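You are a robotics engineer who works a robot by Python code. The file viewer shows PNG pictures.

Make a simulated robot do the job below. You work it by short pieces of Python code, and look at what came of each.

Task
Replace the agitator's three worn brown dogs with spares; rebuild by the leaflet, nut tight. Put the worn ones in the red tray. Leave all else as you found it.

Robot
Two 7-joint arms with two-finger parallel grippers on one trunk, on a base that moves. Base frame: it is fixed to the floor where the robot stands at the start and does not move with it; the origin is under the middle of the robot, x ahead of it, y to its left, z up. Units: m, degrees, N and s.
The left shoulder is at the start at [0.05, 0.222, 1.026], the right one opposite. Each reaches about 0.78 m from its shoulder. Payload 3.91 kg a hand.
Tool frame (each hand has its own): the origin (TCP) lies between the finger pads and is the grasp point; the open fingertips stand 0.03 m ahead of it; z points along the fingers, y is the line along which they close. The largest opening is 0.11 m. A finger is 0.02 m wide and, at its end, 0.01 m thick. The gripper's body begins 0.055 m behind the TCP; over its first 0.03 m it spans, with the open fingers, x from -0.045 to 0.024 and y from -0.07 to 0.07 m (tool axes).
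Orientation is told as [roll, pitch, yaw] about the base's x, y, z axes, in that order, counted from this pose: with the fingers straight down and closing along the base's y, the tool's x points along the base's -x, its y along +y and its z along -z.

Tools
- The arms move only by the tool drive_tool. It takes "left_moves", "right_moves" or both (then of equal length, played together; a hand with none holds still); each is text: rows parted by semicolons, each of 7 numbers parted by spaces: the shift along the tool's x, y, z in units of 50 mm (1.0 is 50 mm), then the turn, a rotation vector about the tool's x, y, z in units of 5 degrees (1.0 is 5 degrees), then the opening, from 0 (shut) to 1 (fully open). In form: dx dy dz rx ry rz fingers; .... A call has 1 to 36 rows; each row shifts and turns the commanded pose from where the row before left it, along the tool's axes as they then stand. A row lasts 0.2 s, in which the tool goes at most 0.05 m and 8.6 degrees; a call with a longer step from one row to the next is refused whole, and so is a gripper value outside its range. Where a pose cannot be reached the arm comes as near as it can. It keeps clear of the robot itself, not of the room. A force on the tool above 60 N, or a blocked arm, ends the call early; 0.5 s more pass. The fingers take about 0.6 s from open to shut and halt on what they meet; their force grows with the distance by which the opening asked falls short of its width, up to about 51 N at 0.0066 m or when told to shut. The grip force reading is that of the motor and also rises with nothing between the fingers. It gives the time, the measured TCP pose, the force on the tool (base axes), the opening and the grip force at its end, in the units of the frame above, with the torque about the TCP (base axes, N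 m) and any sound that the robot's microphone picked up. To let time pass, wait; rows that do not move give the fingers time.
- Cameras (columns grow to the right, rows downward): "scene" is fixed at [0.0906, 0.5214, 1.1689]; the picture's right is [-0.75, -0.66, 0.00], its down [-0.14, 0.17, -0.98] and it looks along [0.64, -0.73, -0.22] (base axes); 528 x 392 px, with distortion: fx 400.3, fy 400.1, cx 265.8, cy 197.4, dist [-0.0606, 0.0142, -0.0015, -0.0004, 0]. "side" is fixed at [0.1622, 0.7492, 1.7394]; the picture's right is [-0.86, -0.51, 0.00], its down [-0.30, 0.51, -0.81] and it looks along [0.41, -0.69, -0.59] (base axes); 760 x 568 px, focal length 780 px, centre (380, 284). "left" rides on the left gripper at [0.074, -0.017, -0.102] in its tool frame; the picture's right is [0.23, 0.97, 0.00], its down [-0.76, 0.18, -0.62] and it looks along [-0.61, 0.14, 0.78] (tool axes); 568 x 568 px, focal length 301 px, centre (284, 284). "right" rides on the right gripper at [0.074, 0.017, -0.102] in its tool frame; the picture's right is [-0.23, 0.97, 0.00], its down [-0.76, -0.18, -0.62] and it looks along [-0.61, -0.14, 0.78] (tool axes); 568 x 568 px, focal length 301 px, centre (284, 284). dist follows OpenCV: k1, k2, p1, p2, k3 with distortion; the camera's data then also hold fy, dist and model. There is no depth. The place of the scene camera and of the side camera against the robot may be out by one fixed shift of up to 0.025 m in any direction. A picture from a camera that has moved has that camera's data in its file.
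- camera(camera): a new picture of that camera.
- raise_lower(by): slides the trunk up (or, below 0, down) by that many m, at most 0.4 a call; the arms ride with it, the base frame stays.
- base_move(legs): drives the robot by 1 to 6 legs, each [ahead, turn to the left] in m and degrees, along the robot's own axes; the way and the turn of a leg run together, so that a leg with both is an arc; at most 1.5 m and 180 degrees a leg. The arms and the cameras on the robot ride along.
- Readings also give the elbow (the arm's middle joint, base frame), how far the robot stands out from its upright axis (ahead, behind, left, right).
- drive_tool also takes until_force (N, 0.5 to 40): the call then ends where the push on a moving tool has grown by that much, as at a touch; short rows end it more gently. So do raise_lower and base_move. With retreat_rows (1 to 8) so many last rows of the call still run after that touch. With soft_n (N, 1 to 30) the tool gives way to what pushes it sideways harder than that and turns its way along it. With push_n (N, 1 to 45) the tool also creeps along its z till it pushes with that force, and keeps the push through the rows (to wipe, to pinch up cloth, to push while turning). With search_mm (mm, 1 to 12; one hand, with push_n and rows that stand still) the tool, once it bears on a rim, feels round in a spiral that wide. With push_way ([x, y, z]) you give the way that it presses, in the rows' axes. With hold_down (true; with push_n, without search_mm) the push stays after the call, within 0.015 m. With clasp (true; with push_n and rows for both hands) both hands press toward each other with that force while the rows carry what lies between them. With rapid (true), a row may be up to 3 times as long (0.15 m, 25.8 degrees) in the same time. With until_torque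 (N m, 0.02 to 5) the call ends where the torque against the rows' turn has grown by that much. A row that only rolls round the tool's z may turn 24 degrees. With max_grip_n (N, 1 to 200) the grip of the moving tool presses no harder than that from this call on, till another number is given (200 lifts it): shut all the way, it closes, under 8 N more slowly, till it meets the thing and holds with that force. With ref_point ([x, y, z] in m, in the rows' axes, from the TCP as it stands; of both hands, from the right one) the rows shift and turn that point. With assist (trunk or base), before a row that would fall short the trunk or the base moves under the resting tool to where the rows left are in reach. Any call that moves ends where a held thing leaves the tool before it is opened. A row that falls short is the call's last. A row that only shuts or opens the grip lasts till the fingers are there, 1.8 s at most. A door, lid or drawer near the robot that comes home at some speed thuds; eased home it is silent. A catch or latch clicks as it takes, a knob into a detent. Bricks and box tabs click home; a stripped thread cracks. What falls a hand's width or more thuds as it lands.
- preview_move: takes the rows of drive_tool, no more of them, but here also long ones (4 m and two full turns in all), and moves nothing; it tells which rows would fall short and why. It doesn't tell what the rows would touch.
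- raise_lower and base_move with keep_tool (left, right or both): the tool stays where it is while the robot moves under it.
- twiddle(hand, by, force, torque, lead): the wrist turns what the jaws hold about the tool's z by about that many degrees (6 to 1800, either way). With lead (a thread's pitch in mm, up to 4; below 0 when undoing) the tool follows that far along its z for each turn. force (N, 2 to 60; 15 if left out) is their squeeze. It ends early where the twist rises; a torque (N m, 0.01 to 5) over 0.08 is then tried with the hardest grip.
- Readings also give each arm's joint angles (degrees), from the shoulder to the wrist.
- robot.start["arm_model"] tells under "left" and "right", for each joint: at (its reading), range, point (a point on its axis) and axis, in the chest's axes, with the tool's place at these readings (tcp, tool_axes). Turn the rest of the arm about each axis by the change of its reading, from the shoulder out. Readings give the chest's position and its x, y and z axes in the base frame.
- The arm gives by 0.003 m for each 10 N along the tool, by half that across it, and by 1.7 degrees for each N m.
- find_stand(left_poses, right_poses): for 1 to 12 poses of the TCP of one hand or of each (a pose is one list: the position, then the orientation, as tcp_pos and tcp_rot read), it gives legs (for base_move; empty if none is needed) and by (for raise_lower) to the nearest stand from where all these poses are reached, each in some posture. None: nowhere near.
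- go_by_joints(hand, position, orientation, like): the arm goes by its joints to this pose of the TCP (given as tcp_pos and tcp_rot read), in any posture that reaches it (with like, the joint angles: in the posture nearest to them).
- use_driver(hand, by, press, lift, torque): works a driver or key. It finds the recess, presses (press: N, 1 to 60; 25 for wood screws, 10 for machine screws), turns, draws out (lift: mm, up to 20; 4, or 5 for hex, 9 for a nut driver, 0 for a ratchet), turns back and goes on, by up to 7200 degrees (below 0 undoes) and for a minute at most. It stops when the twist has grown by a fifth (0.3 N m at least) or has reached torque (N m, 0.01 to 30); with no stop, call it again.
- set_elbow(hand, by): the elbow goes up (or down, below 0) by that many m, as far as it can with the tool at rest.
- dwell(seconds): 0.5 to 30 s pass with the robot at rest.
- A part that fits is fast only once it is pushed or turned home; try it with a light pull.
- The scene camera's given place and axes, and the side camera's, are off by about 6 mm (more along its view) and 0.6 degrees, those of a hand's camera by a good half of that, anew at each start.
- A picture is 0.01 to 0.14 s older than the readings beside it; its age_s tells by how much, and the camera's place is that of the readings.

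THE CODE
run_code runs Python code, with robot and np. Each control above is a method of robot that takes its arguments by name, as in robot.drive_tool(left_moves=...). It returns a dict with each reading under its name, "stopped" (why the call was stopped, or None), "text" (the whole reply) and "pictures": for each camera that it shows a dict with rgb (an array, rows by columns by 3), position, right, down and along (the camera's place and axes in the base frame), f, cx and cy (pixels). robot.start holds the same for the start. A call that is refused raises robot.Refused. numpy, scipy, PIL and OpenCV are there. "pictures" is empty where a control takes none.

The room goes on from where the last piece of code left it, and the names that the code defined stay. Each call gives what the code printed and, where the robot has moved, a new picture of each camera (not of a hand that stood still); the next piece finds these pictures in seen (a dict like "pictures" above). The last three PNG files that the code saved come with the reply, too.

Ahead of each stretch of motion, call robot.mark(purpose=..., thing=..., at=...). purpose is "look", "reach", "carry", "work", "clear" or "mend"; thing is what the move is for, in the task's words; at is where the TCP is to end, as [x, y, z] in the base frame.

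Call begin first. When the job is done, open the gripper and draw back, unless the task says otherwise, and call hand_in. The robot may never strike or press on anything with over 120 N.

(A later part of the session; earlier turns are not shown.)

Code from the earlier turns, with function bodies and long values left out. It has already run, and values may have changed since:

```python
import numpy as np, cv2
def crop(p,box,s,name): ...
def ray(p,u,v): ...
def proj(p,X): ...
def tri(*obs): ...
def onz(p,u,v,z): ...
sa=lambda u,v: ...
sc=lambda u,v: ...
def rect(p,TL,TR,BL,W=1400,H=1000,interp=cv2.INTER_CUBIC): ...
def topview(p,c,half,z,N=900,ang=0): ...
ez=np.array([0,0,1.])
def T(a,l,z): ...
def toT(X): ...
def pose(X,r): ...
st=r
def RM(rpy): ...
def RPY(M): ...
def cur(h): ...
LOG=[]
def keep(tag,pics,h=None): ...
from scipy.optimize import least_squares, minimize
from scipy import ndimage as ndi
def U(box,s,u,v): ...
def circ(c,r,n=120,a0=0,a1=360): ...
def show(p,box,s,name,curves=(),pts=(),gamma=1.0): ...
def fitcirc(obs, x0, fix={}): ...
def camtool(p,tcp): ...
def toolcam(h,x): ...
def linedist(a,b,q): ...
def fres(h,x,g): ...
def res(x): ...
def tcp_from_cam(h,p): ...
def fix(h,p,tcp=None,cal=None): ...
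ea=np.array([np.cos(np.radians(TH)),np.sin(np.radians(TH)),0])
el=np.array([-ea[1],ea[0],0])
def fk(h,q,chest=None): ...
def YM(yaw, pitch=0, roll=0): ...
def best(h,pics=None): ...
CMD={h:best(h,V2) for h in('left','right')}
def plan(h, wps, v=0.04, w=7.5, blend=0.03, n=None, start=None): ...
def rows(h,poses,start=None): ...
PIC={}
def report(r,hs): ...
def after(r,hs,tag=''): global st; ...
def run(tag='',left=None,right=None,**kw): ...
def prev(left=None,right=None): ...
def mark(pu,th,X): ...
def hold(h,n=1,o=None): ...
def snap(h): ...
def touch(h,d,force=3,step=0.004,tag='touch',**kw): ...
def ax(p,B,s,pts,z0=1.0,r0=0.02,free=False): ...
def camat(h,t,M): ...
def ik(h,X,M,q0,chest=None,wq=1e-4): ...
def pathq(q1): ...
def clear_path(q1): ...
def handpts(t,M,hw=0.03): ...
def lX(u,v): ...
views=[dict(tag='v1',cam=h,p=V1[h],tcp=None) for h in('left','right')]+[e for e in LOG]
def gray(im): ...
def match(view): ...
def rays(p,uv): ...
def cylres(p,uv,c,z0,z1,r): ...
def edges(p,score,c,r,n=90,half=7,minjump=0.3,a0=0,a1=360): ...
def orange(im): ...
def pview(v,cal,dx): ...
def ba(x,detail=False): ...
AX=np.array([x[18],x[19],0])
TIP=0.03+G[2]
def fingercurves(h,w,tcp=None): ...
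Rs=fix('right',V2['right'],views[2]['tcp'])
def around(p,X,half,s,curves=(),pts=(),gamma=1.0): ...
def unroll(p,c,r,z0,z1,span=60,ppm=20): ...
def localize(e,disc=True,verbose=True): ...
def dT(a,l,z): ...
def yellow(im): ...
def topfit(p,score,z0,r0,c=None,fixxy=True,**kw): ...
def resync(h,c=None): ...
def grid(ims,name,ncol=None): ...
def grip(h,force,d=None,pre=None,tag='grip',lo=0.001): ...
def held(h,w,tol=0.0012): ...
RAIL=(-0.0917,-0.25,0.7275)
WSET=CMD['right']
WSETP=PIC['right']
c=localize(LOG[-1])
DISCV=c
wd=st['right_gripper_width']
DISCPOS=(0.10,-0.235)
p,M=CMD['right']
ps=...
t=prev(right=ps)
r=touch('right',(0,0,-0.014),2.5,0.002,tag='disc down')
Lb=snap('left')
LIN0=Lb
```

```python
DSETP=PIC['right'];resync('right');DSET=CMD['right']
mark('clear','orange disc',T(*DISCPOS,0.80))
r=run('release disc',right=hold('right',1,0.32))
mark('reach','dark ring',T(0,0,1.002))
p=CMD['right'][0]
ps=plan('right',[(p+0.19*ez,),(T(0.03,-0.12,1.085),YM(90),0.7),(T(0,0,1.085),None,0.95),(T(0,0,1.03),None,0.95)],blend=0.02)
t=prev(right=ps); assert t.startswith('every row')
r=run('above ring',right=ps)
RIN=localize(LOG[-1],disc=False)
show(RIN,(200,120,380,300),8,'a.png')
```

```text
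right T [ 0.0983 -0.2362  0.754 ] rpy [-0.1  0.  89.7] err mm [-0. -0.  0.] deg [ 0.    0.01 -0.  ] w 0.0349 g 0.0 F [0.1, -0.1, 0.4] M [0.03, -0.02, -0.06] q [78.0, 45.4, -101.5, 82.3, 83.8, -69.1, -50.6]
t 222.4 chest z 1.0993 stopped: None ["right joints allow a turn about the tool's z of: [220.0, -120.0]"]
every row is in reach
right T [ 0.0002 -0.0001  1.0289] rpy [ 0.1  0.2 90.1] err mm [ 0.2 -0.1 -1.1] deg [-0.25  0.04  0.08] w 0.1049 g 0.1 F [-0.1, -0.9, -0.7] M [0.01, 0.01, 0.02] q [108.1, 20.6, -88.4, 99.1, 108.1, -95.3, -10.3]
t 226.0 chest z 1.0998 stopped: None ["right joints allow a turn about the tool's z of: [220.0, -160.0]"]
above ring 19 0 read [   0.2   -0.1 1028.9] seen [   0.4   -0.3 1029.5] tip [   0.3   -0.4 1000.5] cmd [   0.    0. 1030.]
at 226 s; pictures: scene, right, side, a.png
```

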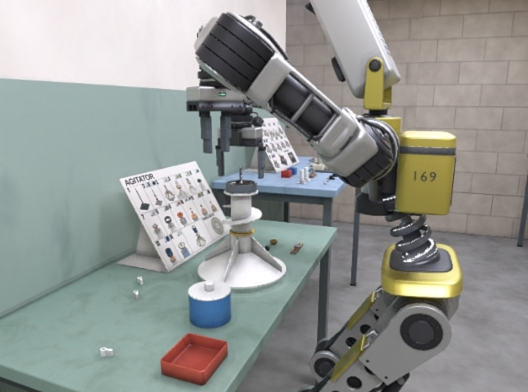

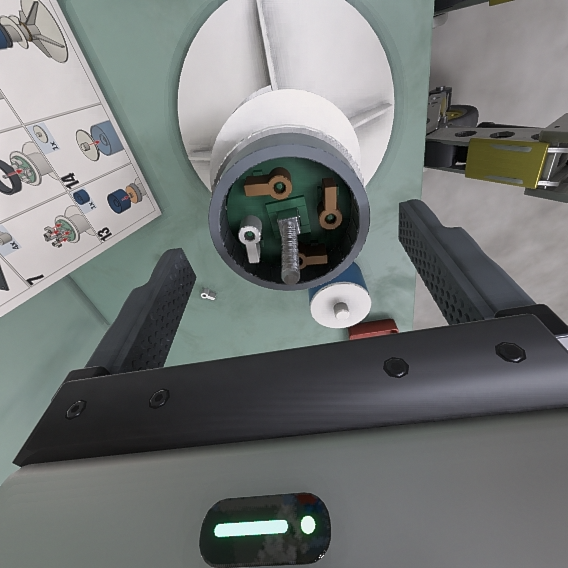

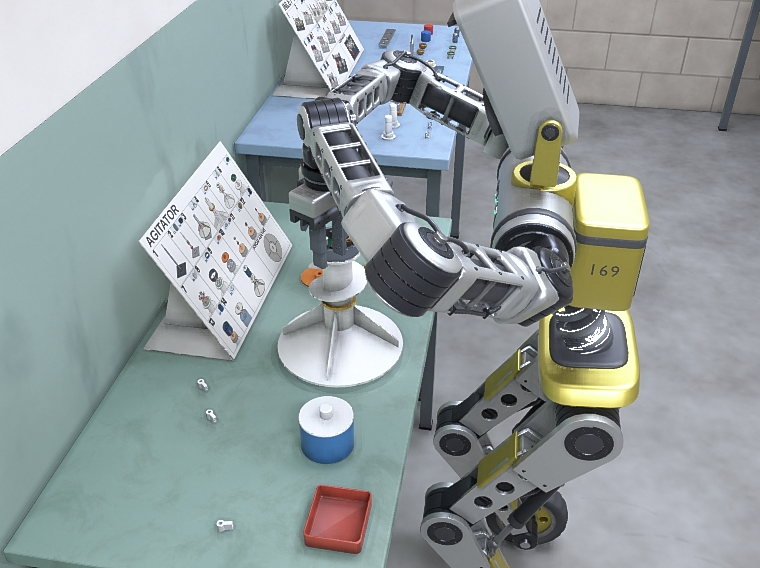

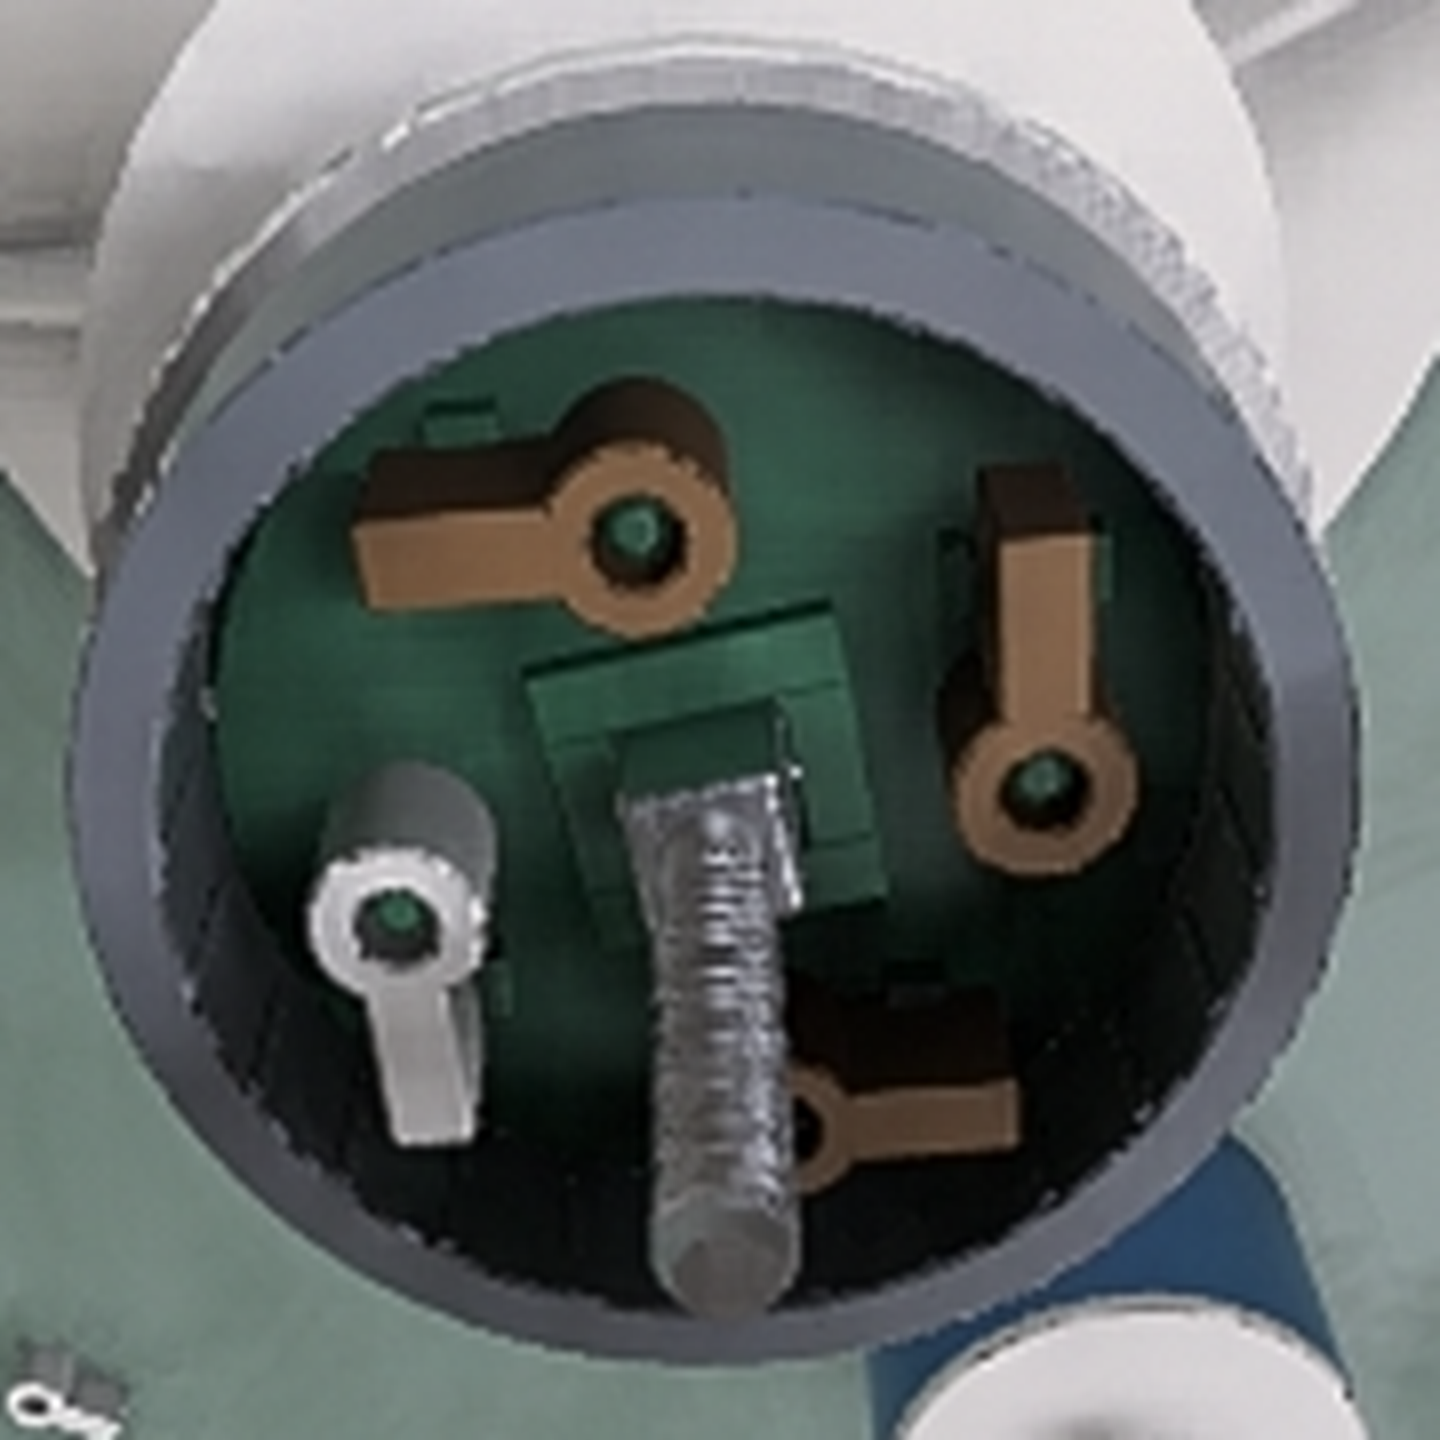

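```python
B=(200,120);q=proj(LIN0,T(0,0,0.985));BL_=(int(q[0]-62),int(q[1]-62))
for n,a,b in [('dogR hole',(638,540),(425,380)),('dogN hole',(1046,790),(748,508)),('white hole',(398,926),(700,710))]:
    pass
# which is which: print each camera's hits on the plane z=0.984
for a in [(638,540),(1046,790),(398,926),(790,1130)]: print('R',toT(onz(RIN,*U(B,8,*a),0.984)))
for b in [(425,380),(748,508),(700,710),(395,597)]: print('L',toT(onz(LIN0,*U(BL_,9,*b),0.984)))
def top(p,z,half=0.05,ppm=10,c=(0,0)):
    N=int(2*half*1000*ppm)+1
    im=rect(p,T(c[0]+half,c[1]+half,z),T(c[0]+half,c[1]-half,z),T(c[0]-half,c[1]+half,z),N,N,cv2.INTER_LANCZOS4)
    return np.ascontiguousarray(im)
def gam(im,g): return (255*(im/255.)**g).astype(np.uint8)
grid([gam(top(RIN,0.984,0.047,9),0.7),top(LIN0,0.984,0.047,9)],'a.png')
grid([unroll(RIN,AX,0.043,0.955,0.995),unroll(LIN0,AX,0.043,0.955,0.995),unroll(RIN,AX,0.047,0.955,0.995),unroll(LIN0,AX,0.047,0.955,0.995)],'b.png')
```

```text
R [-0.0003 -0.0232  0.984 ]
R [-0.0227 -0.0008  0.984 ]
R [ 0.0221 -0.0007  0.984 ]
R [-0.001   0.0219  0.984 ]
L [-0.0232  0.0003  0.984 ]
L [-0.0008  0.0225  0.984 ]
L [ 0.0219 -0.0004  0.984 ]
L [-0.0004 -0.0224  0.984 ]
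at 226 s; pictures: a.png, b.png
```

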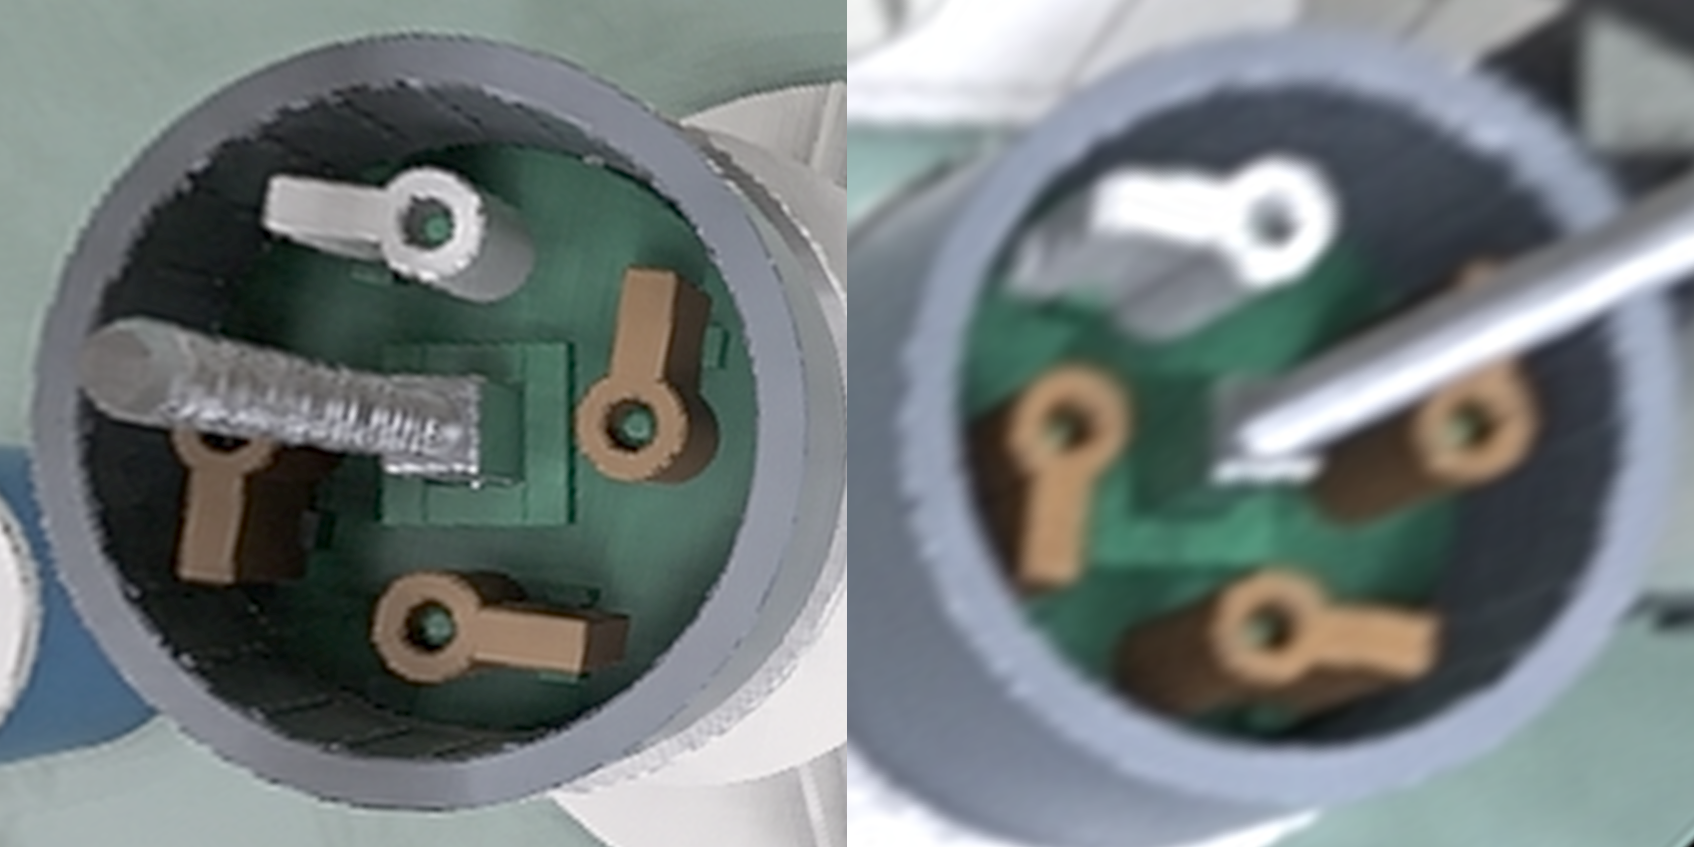

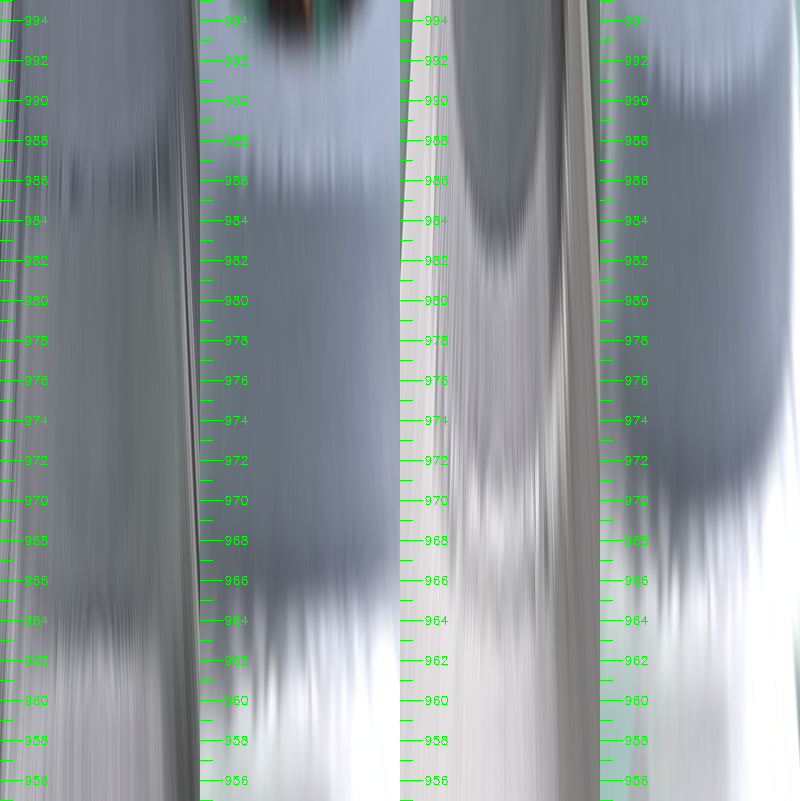

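```python
resync('right',RIN)
ps=plan('right',[(T(-0.0002,-0.0002,1.001),None,0.87)],v=0.02)
ps.append((ps[-1][0],ps[-1][1],0.0))
r=run('grip ring',right=ps,max_grip_n=20)
RG=localize(LOG[-1],disc=False);wr=st['right_gripper_width'];assert 0.08<wr<0.09
RINGPOS=(0.09,-0.365)
mark('carry','dark ring',T(*RINGPOS,0.757))
p,M=CMD['right']
r=run('ring up',right=plan('right',[(p+0.028*ez,)],v=0.008),until_force=10)
RUP=localize(LOG[-1],disc=False)
Lb=snap('left')
grid([show(RUP,(195,130,385,320),4.5,None),around(Lb,T(0,0,0.985),62,7)[0]],'a.png')
```

```text
right T [-0.0009 -0.0008  1.0018] rpy [ 0.2  0.2 90. ] err mm [-0.7 -0.6  0.8] deg [-0.01  0.06 -0.01] w 0.0851 g 17.2 F [0.8, 0.0, 0.6] M [-0.01, -0.02, 0.0] q [105.2, 21.1, -90.0, 101.3, 105.2, -92.8, -9.3]
t 228.1 chest z 1.0998 stopped: None ["right joints allow a turn about the tool's z of: [220.0, -160.0]"]
grip ring 15 0 read [  -0.9   -0.8 1001.8] seen [  -0.6   -0.5 1001.6] tip [ -0.7  -0.6 972.6] cmd [  -0.2   -0.2 1001. ]
right T [-0.0004 -0.001   1.0288] rpy [ 0.2  0.2 90.2] err mm [-0.2 -0.8 -0.2] deg [-0.04  0.03  0.1 ] w 0.0853 g 17.2 F [-0.2, -0.4, 0.0] M [0.01, -0.01, -0.01] q [107.5, 20.6, -87.8, 99.2, 107.7, -95.8, -10.1]
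t 229.8 chest z 1.0998 stopped: None ["right joints allow a turn about the tool's z of: [220.0, -160.0]"]
ring up 19 0 read [  -0.4   -1.  1028.8] seen [   0.   -1. 1029.] tip [  -0.1   -1.1 1000. ] cmd [  -0.2   -0.2 1029. ]
at 230 s; pictures: scene, right, side, a.png
```

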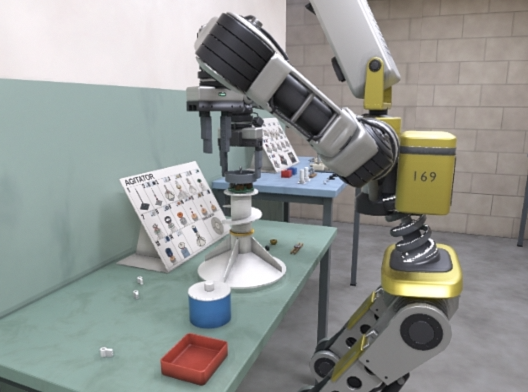

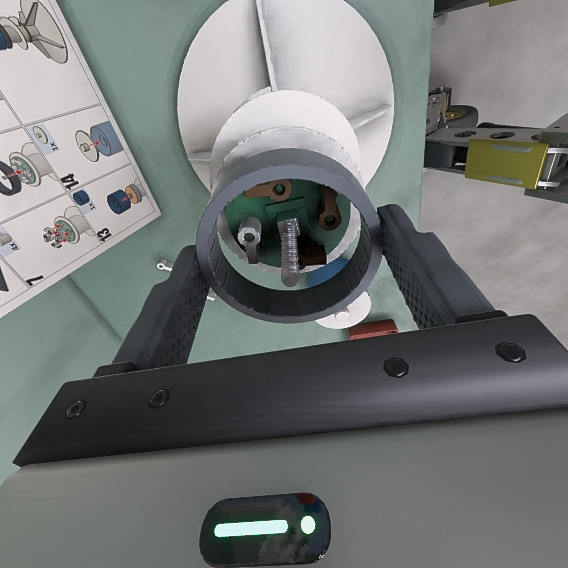

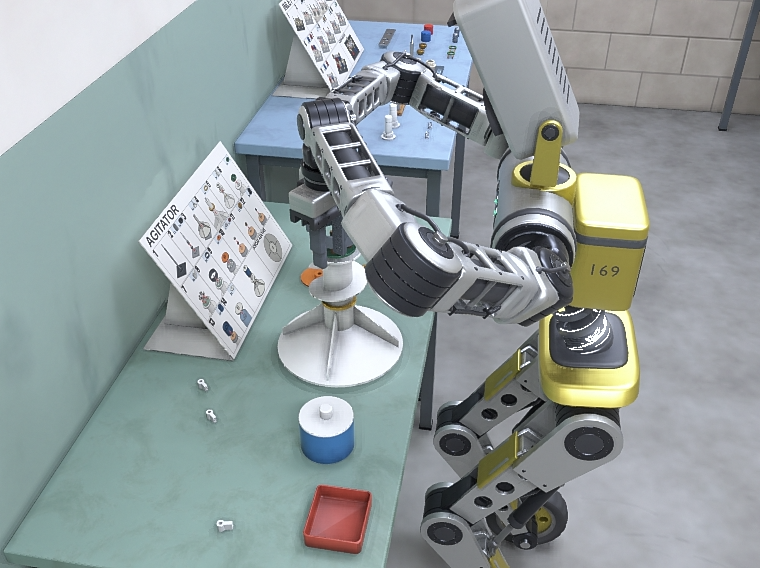

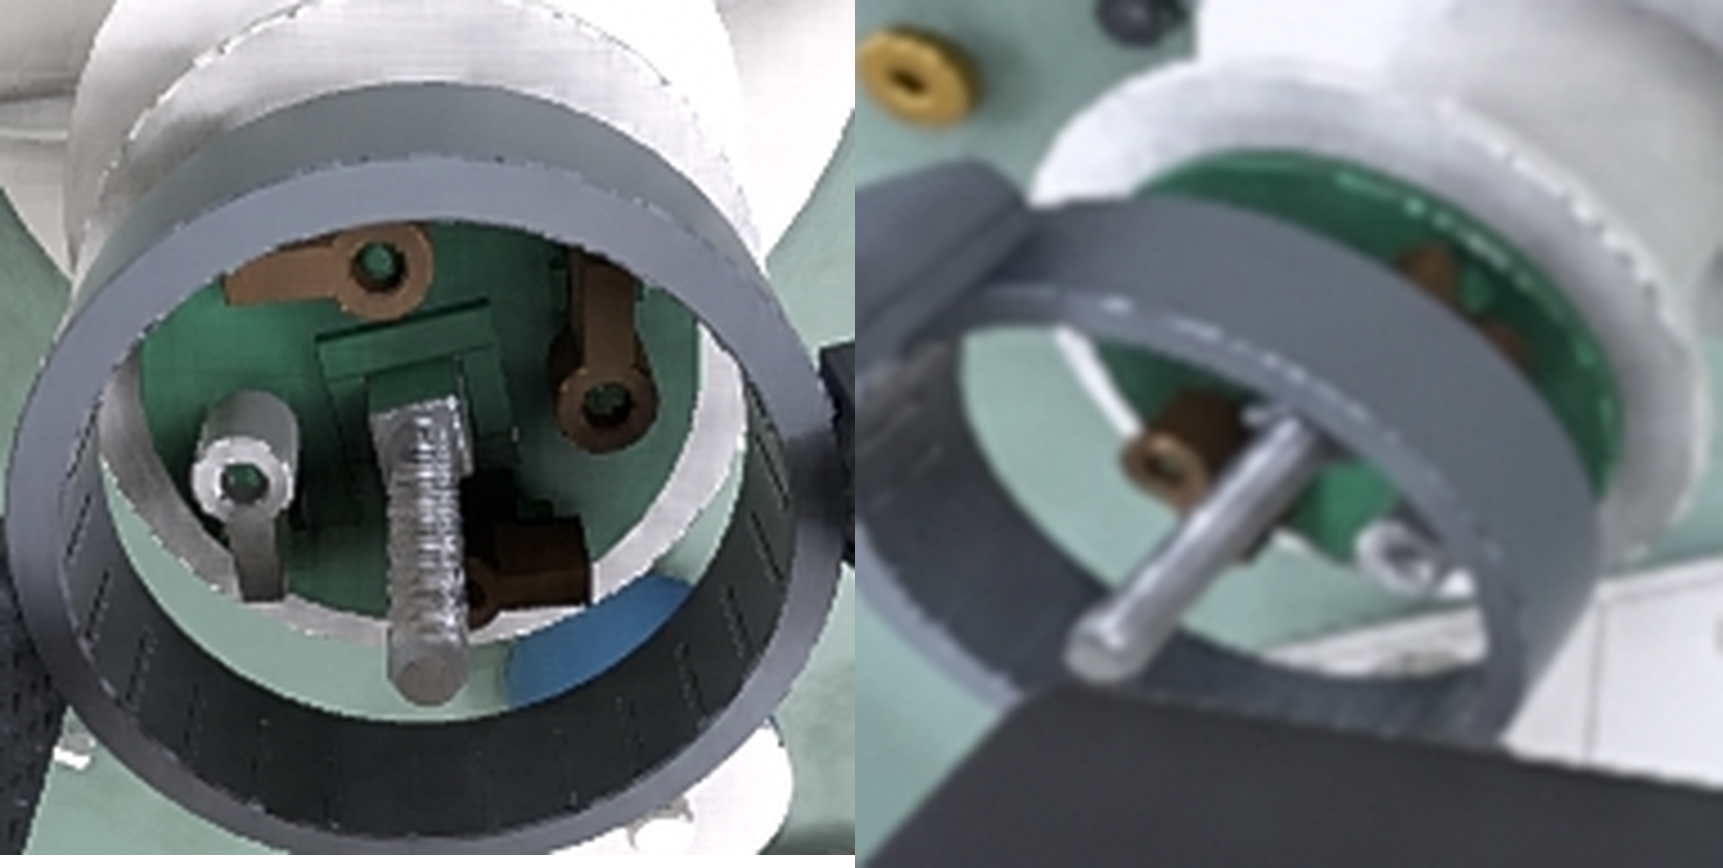

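```python
ps=plan('right',[(T(0,0,1.09),),(T(0.03,-0.16,1.09),YM(90)),(T(*RINGPOS,0.93),),(T(*RINGPOS,0.766),)],blend=0.008,v=0.038)
print([toT(q[0]) for q in ps[:4]])
t=prev(right=ps); assert t.startswith('every row')
r=run('ring over table',right=ps);held('right',wr)
r=touch('right',(0,0,-0.015),2.5,0.002,tag='ring down')
assert r['stopped'];resync('right');RSET=CMD['right'];RSETP=PIC['right']
Lb=snap('left');LIN1=Lb
grid([around(Lb,T(0,0,0.98),62,9)[0]],'a.png')
```

```text
[array([-0.0001, -0.0001,  1.0494]), array([ 0.0002, -0.0009,  1.0864]), array([ 0.0068, -0.0361,  1.09  ]), array([ 0.0136, -0.0726,  1.09  ])]
every row is in reach
right T [ 0.0906 -0.3627  0.7659] rpy [ 0.  -0.1 90.2] err mm [ 0.6  2.3 -0.1] deg [0.13 0.07 0.15] w 0.0853 g 17.1 F [0.0, -0.5, 0.7] M [-0.01, 0.02, 0.0] q [79.8, 57.9, -102.5, 76.5, 89.6, -68.3, -70.7]
t 234.0 chest z 1.0963 stopped: None ["right joints allow a turn about the tool's z of: [240.0, -100.0]"]
right T [ 0.0902 -0.3645  0.758 ] rpy [ 0.1 -0.1 90.2] err mm [0.2 0.5 7. ] deg [0.03 0.15 0.19] w 0.0853 g 17.2 F [0.0, -1.3, 0.6] M [-0.01, 0.02, 0.05] q [78.9, 57.4, -102.3, 75.6, 89.5, -67.6, -71.0]
t 235.5 chest z 1.0963 stopped: stopped in row 5 (right hand): the force on the tool changed by as much as was asked; the commanded pose now lies on the row's line, as far along as the tool got ["right joints allow a turn about the tool's z of: [240.0, -100.0]", "stopped in row 5 (right hand): the force on the tool changed by as much as was asked; the commanded pose now lies on the row's line, as far along as the tool got"]
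at 236 s; pictures: scene, right, side, a.png
```

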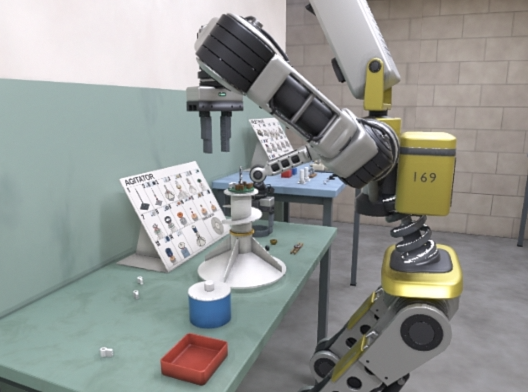

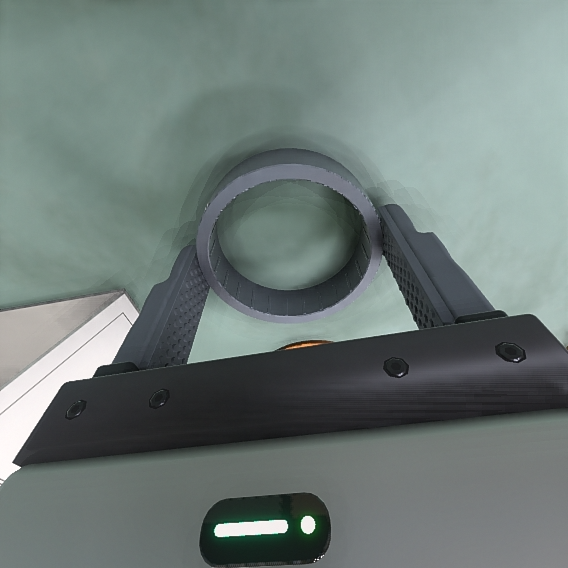

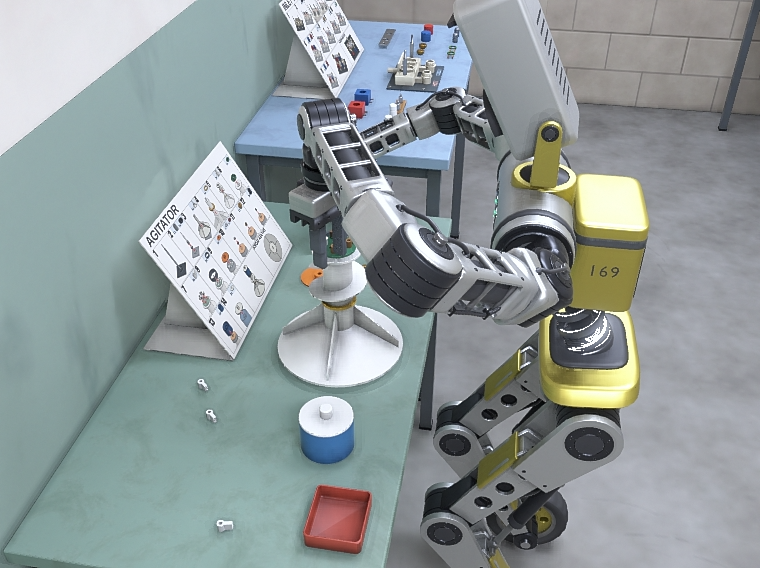

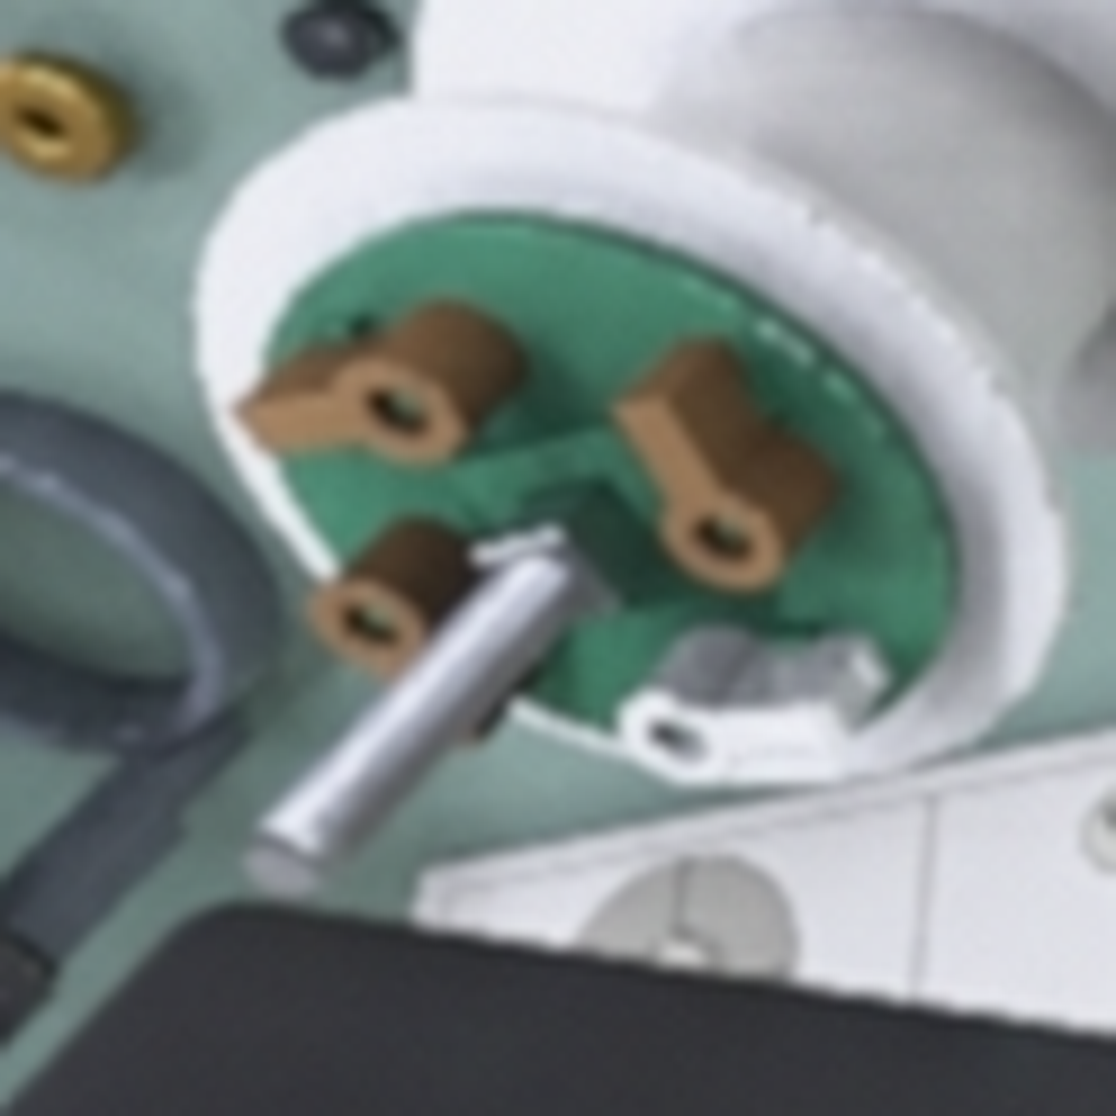

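```python
Rv=fix('right',views[13]['p'],views[13]['tcp'])
ims=[]
for cam in (Lb,RIN,Rs):
    for s_ in[(0.235,0.151),(0.193,0.225),(0.092,0.452)]:
        ims.append(top(cam,0.7337,0.025,8,s_))
grid(ims,'a.png',3)
print('tray',[toT(onz(Lb,*q,0.745)) for q in [(391,79),(476,57)]])
ql=np.array(st['left_joint angles'])
for n,X,y in [('R',T(0.016,-0.0245,1.004),-7),('L',T(-0.016,0.0245,1.004),173),('N',T(-0.0245,-0.016,1.004),263),('s1',T(0.221,0.16,0.754),147),('s2',T(0.18,0.234,0.754),147),('s3',T(0.077,0.448,0.754),194),('tray',T(-0.087,0.415,0.765),100)]:
    for dz in(0,-0.07):
        q,e=ik('left',X,YM(y),np.array([120,30,-110,70,-60,85,y-150.]),chest=np.array(st['chest position'])+dz*ez);print(n,dz,q.round(0),round(e,4))
```

```text
tray [array([-0.0427,  0.3622,  0.745 ]), array([-0.0386,  0.4662,  0.745 ])]
R 0 [ 122.    1. -111.   84.  -55.   77. -115.] 0.0
R -0.07 [ 128.    1. -107.   77.  -49.   85. -119.] 0.0
L 0 [ 126.   11. -111.   99.  -56.   74.   69.] 0.0
L -0.07 [ 132.   11. -108.   93.  -49.   82.   65.] 0.0
N 0 [ 126.    4. -110.   95.  -54.   73.  161.] 0.0
N -0.07 [ 132.    4. -106.   88.  -47.   82.  157.] 0.0
s1 0 [  76.   -5. -106.    8.  -78.   74.  -20.] 0.003
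s1 -0.07 [  88.    3. -117.   29.  -66.   76.  -10.] 0.0
s2 0 [  87.   20. -121.   52.  -71.   63.   -5.] 0.0
s2 -0.07 [  95.   23. -121.   59.  -70.   69.   -3.] 0.0
s3 0 [  94.   56. -128.   75.  -77.   57.   29.] 0.0
s3 -0.07 [ 104.   60. -127.   81.  -78.   67.   30.] 0.0
tray 0 [  90.   86. -120.  118. -105.   64.  -45.] 0.0
tray -0.07 [ 107.   92. -122.  124.  -99.   78.  -47.] 0.0
at 236 s; pictures: a.png
```

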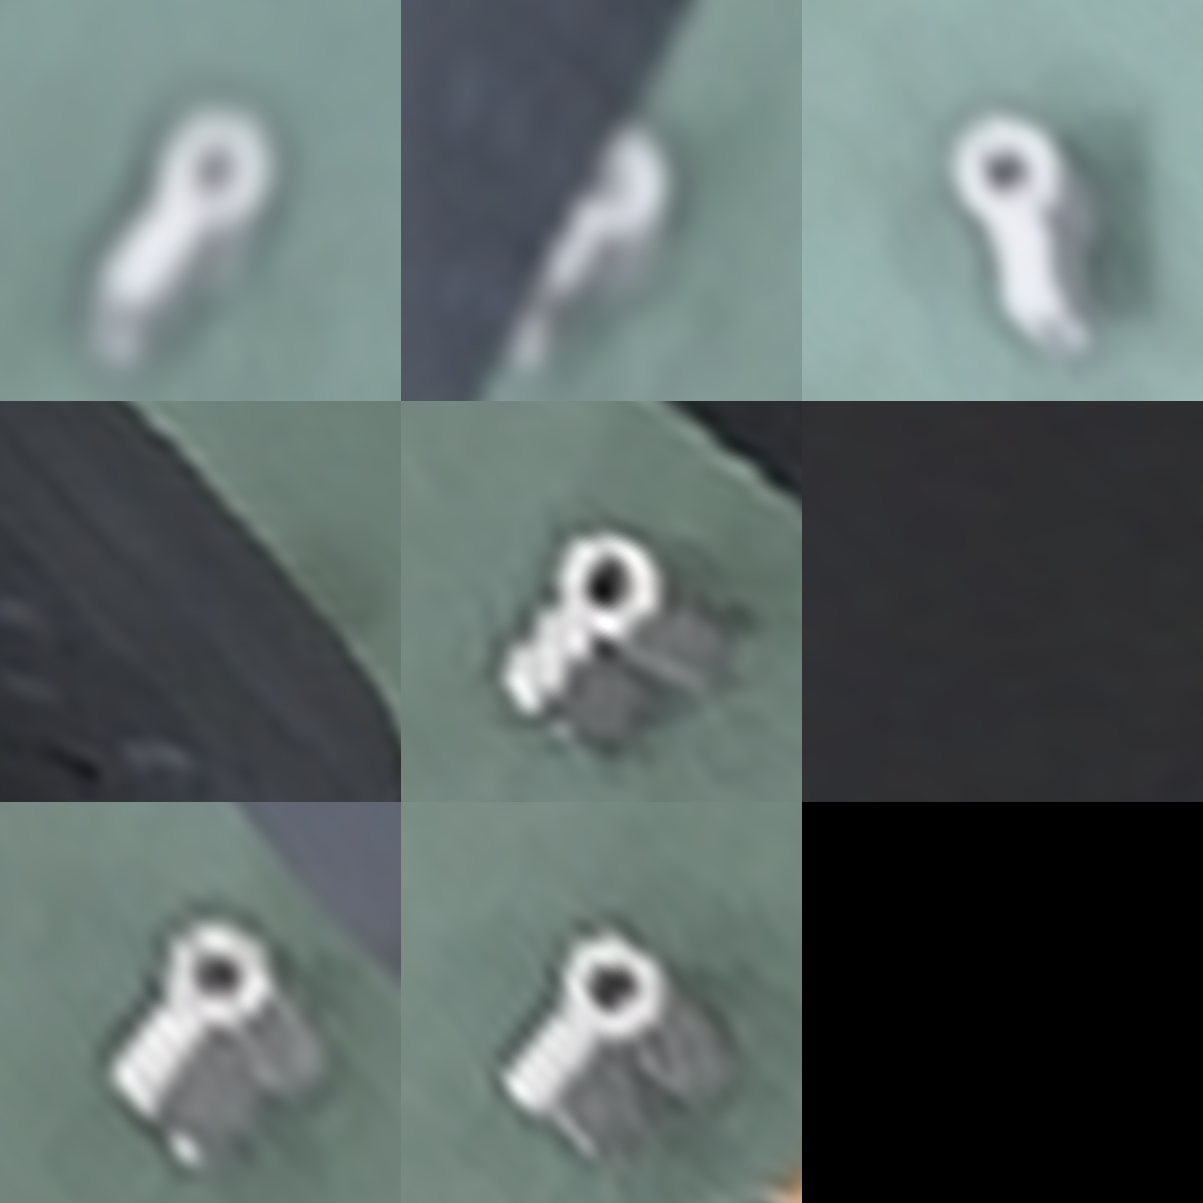

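```python
DOG=dict(ro=0.006,ri=0.003,w=0.006,L=0.0175)
def dog_edges(g=None,n=14):
    g=g or DOG;ro,ri,w,L=g['ro'],g['ri'],g['w'],g['L'];P_=[];N_=[]
    a0=np.arcsin(w/2/ro)+0.3
    for a in np.linspace(a0,2*np.pi-a0,2*n): P_.append([ro*np.cos(a),ro*np.sin(a)]);N_.append([np.cos(a),np.sin(a)])
    for a in np.linspace(0,2*np.pi,n+2,endpoint=False): P_.append([ri*np.cos(a),ri*np.sin(a)]);N_.append([-np.cos(a),-np.sin(a)])
    for s_ in(1,-1):
        for x_ in np.linspace(ro+0.001,L-0.001,n): P_.append([x_,s_*w/2]);N_.append([0,s_])
    for y_ in np.linspace(-w/2+0.001,w/2-0.001,5): P_.append([L,y_]);N_.append([1,0])
    return np.array(P_),np.array(N_)
def dogpts(Q,h,th,z):
    c_,s_=np.cos(np.radians(th)),np.sin(np.radians(th));a=h[0]+c_*Q[:,0]-s_*Q[:,1];l=h[1]+s_*Q[:,0]+c_*Q[:,1]
    return AX+a[:,None]*ea+l[:,None]*el+z*ez
def dogcurves(h,th,z):
    ro,ri,w,L=[DOG[k] for k in('ro','ri','w','L')];a0=np.arcsin(w/2/ro);a=np.linspace(a0,2*np.pi-a0,40)
    o=np.r_[np.c_[ro*np.cos(a),ro*np.sin(a)],[[L,-w/2],[L,w/2],[ro*np.cos(a0),w/2]]];a=np.linspace(0,2*np.pi,30)
    return [dogpts(o,h,th,z),dogpts(np.c_[ri*np.cos(a),ri*np.sin(a)],h,th,z)]
def dogfit(p,h,th,z,dims=False,rng_=0.002,keep=None):
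    sc=np.log(ndi.gaussian_filter(p['rgb'][...,0].astype(float),0.5)+25)
    def score(v,g=None,d=0.0005):
        Q,N=dog_edges(g)
        if keep is not None: m=keep(Q);Q,N=Q[m],N[m]
        A=proj(p,dogpts(Q-d*N,v[:2],v[2],z));B_=proj(p,dogpts(Q+d*N,v[:2],v[2],z))
        e=ndi.map_coordinates(sc,[A[:,1],A[:,0]],order=1)-ndi.map_coordinates(sc,[B_[:,1],B_[:,0]],order=1)
        return -np.mean(np.tanh(e/0.8))
    c=min(([h[0]+i,h[1]+j,th+k] for i in np.linspace(-rng_,rng_,7) for j in np.linspace(-rng_,rng_,7) for k in(-6,0,6)),key=lambda v:score(v,d=0.0008))
    s_=np.array([1e-3,1e-3,3.]);o=minimize(lambda u:score(c+u*s_),np.zeros(3),method='Nelder-Mead',options=dict(initial_simplex=np.r_[np.zeros((1,3)),0.4*np.eye(3)],xatol=1e-3,fatol=1e-6));v=c+o.x*s_
    if dims:
        f=lambda u:score(v+u[:3]*s_,{k:DOG[k]+1e-3*u[3+i] for i,k in enumerate(DOG)},0.0004)
        o=minimize(f,np.zeros(7),method='Powell');return v+o.x[:3]*s_,{k:round(DOG[k]+1e-3*o.x[3+i],5) for i,k in enumerate(DOG)},-o.fun
    return v,round(-o.fun,2)
ZD=0.9843
GUESS=dict(R=((0,-0.0227),-7),N=((-0.0227,0),-97),L=((0,0.0225),173),W=((0.0222,0),83))
for k,(h,th) in GUESS.items(): print(k,dogfit(RIN,h,th,ZD,True),dogfit(LIN1,h,th,ZD))
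grid([gam(top(RIN,z,0.04,10),0.55) for z in(0.970,0.973)],'a.png')
```

```text
R (array([-0.0002, -0.0231, -7.3109]), {'ro': np.float64(0.00607), 'ri': np.float64(0.00292), 'w': np.float64(0.00584), 'L': np.float64(0.01728)}, np.float64(0.6369215940189494)) (array([ -0.0006,  -0.0223, -27.8   ]), np.float64(0.12))
N (array([ -0.0226,  -0.0009, -97.3524]), {'ro': np.float64(0.00617), 'ri': np.float64(0.00286), 'w': np.float64(0.00594), 'L': np.float64(0.0172)}, np.float64(0.6999710345696561)) (array([ -0.0228,   0.0005, -93.5139]), np.float64(0.19))
L (array([ -0.0015,   0.0221, 172.6787]), {'ro': np.float64(0.00546), 'ri': np.float64(0.002), 'w': np.float64(0.00603), 'L': np.float64(0.01639)}, np.float64(0.4933516913016364)) (array([ -0.0002,   0.0223, 172.1158]), np.float64(0.26))
W (array([ 0.0221, -0.0006, 82.2388]), {'ro': np.float64(0.00632), 'ri': np.float64(0.0029), 'w': np.float64(0.00636), 'L': np.float64(0.01807)}, np.float64(0.7020438651543981)) (array([ 0.0219, -0.0001, 83.0218]), np.float64(0.17))
at 236 s; pictures: a.png
```

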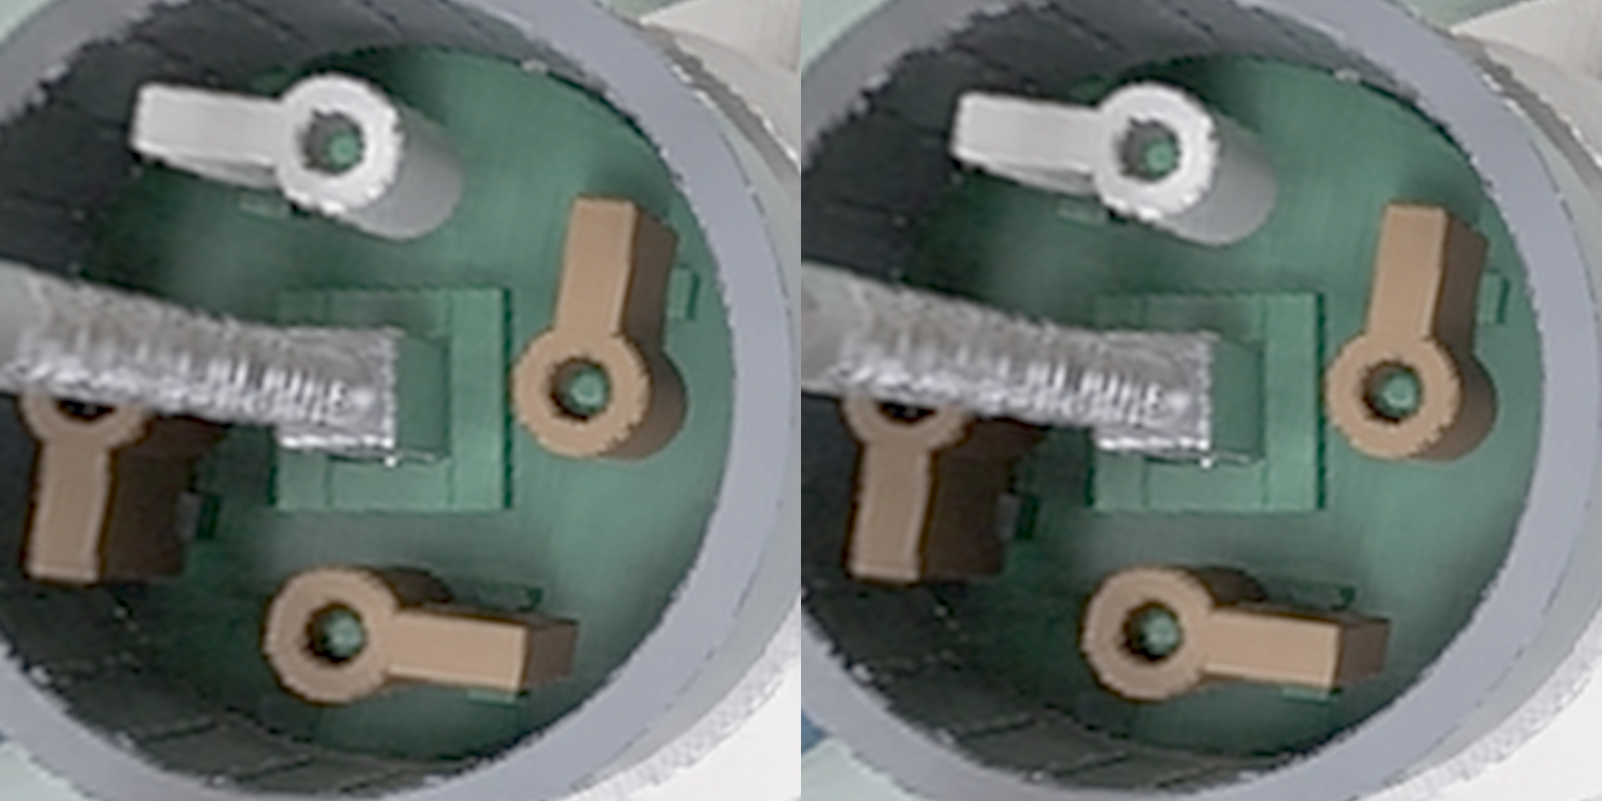

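```python
DOG=dict(ro=0.0061,ri=0.0029,w=0.006,L=0.0173);DOFF=0.016
mark('clear','dark ring',RSET[0]+0.07*ez)
ps=hold('right',1,0.95)+plan('right',[(RSET[0]+0.07*ez,None,0.95)]);ps=[(p,M,0.95) for p,M,_ in ps]
r=run('release ring',right=ps)
def gpose(h,th,z): return T(h[0]+DOFF*np.cos(np.radians(th)),h[1]+DOFF*np.sin(np.radians(th)),z),YM(th)
PIN=dict(R=((-0.0002,-0.0228),-7.4),N=((-0.0226,-0.0004),-97.4+360),L=((-0.0004,0.0222),172.6))
ZG=0.9755+TIP
mark('reach','worn dog',gpose(*PIN['R'],ZG)[0])
r=robot.raise_lower(by=-0.085,keep_tool='both');after(r,['left','right'],'trunk down')
resync('left');resync('right')
X,M=gpose(*PIN['R'],1.075)
ps=plan('left',[(X,M,0.125),(gpose(*PIN['R'],1.022)[0],)],blend=0.008)
t=prev(left=ps); assert t.startswith('every row')
r=run('over dog R',left=ps)
c=PIC['left'];v,sc=dogfit(c,*PIN['R'],ZD);print(v,sc)
show(c,(200,150,380,330),7,'a.png',dogcurves(v[:2],v[2],ZD)+fingercurves('left',st['left_gripper_width'],c['tcp']))
```

```text
right T [ 0.0906 -0.3642  0.8287] rpy [ 0.1 -0.1 90.2] err mm [0.5 0.3 0.7] deg [ 0.01 -0.06 -0.02] w 0.1042 g 0.1 F [0.4, 0.0, 0.4] M [0.02, 0.01, -0.05] q [85.6, 61.1, -98.8, 81.2, 89.9, -77.3, -69.7]
t 237.2 chest z 1.0964 stopped: None ["right joints allow a turn about the tool's z of: [240.0, -100.0]"]
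left T [-0.0416  0.2207  1.1216] rpy [ -0.1  -0.1 -27.9] err mm [-0.4  0.1  1.6] deg [-0.09 -0.11  0.09] w 0.0339 g 0.0 F [0.3, -0.6, 0.1] M [0.02, 0.02, 0.0] q [143.4, 41.8, -101.7, 95.4, -47.5, 110.0, -150.9]
right T [ 0.0901 -0.3638  0.8297] rpy [ 0.1 -0.2 90.2] err mm [-0.   0.7  1.7] deg [ 0.09 -0.    0.01] w 0.1042 g 0.1 F [0.3, 0.4, 0.4] M [0.0, 0.01, 0.0] q [95.8, 62.6, -97.1, 83.4, 92.9, -88.4, -69.4]
t 239.0 chest z 1.0141 stopped: None []
every row is in reach
left T [ 0.0153 -0.0249  1.0213] rpy [-0.   0.1 -7.5] err mm [-0.3 -0.1 -0.7] deg [-0.04  0.06 -0.1 ] w 0.0136 g 0.1 F [0.8, -0.5, 0.0] M [0.01, 0.02, 0.04] q [131.0, 0.1, -106.6, 73.4, -46.3, 88.9, -121.1]
t 241.4 chest z 1.0112 stopped: None ["left joints allow a turn about the tool's z of: [60.0, -320.0]"]
[-0.0001 -0.0227 -6.0132] 0.38
at 241 s; pictures: scene, right, left, side, a.png
```

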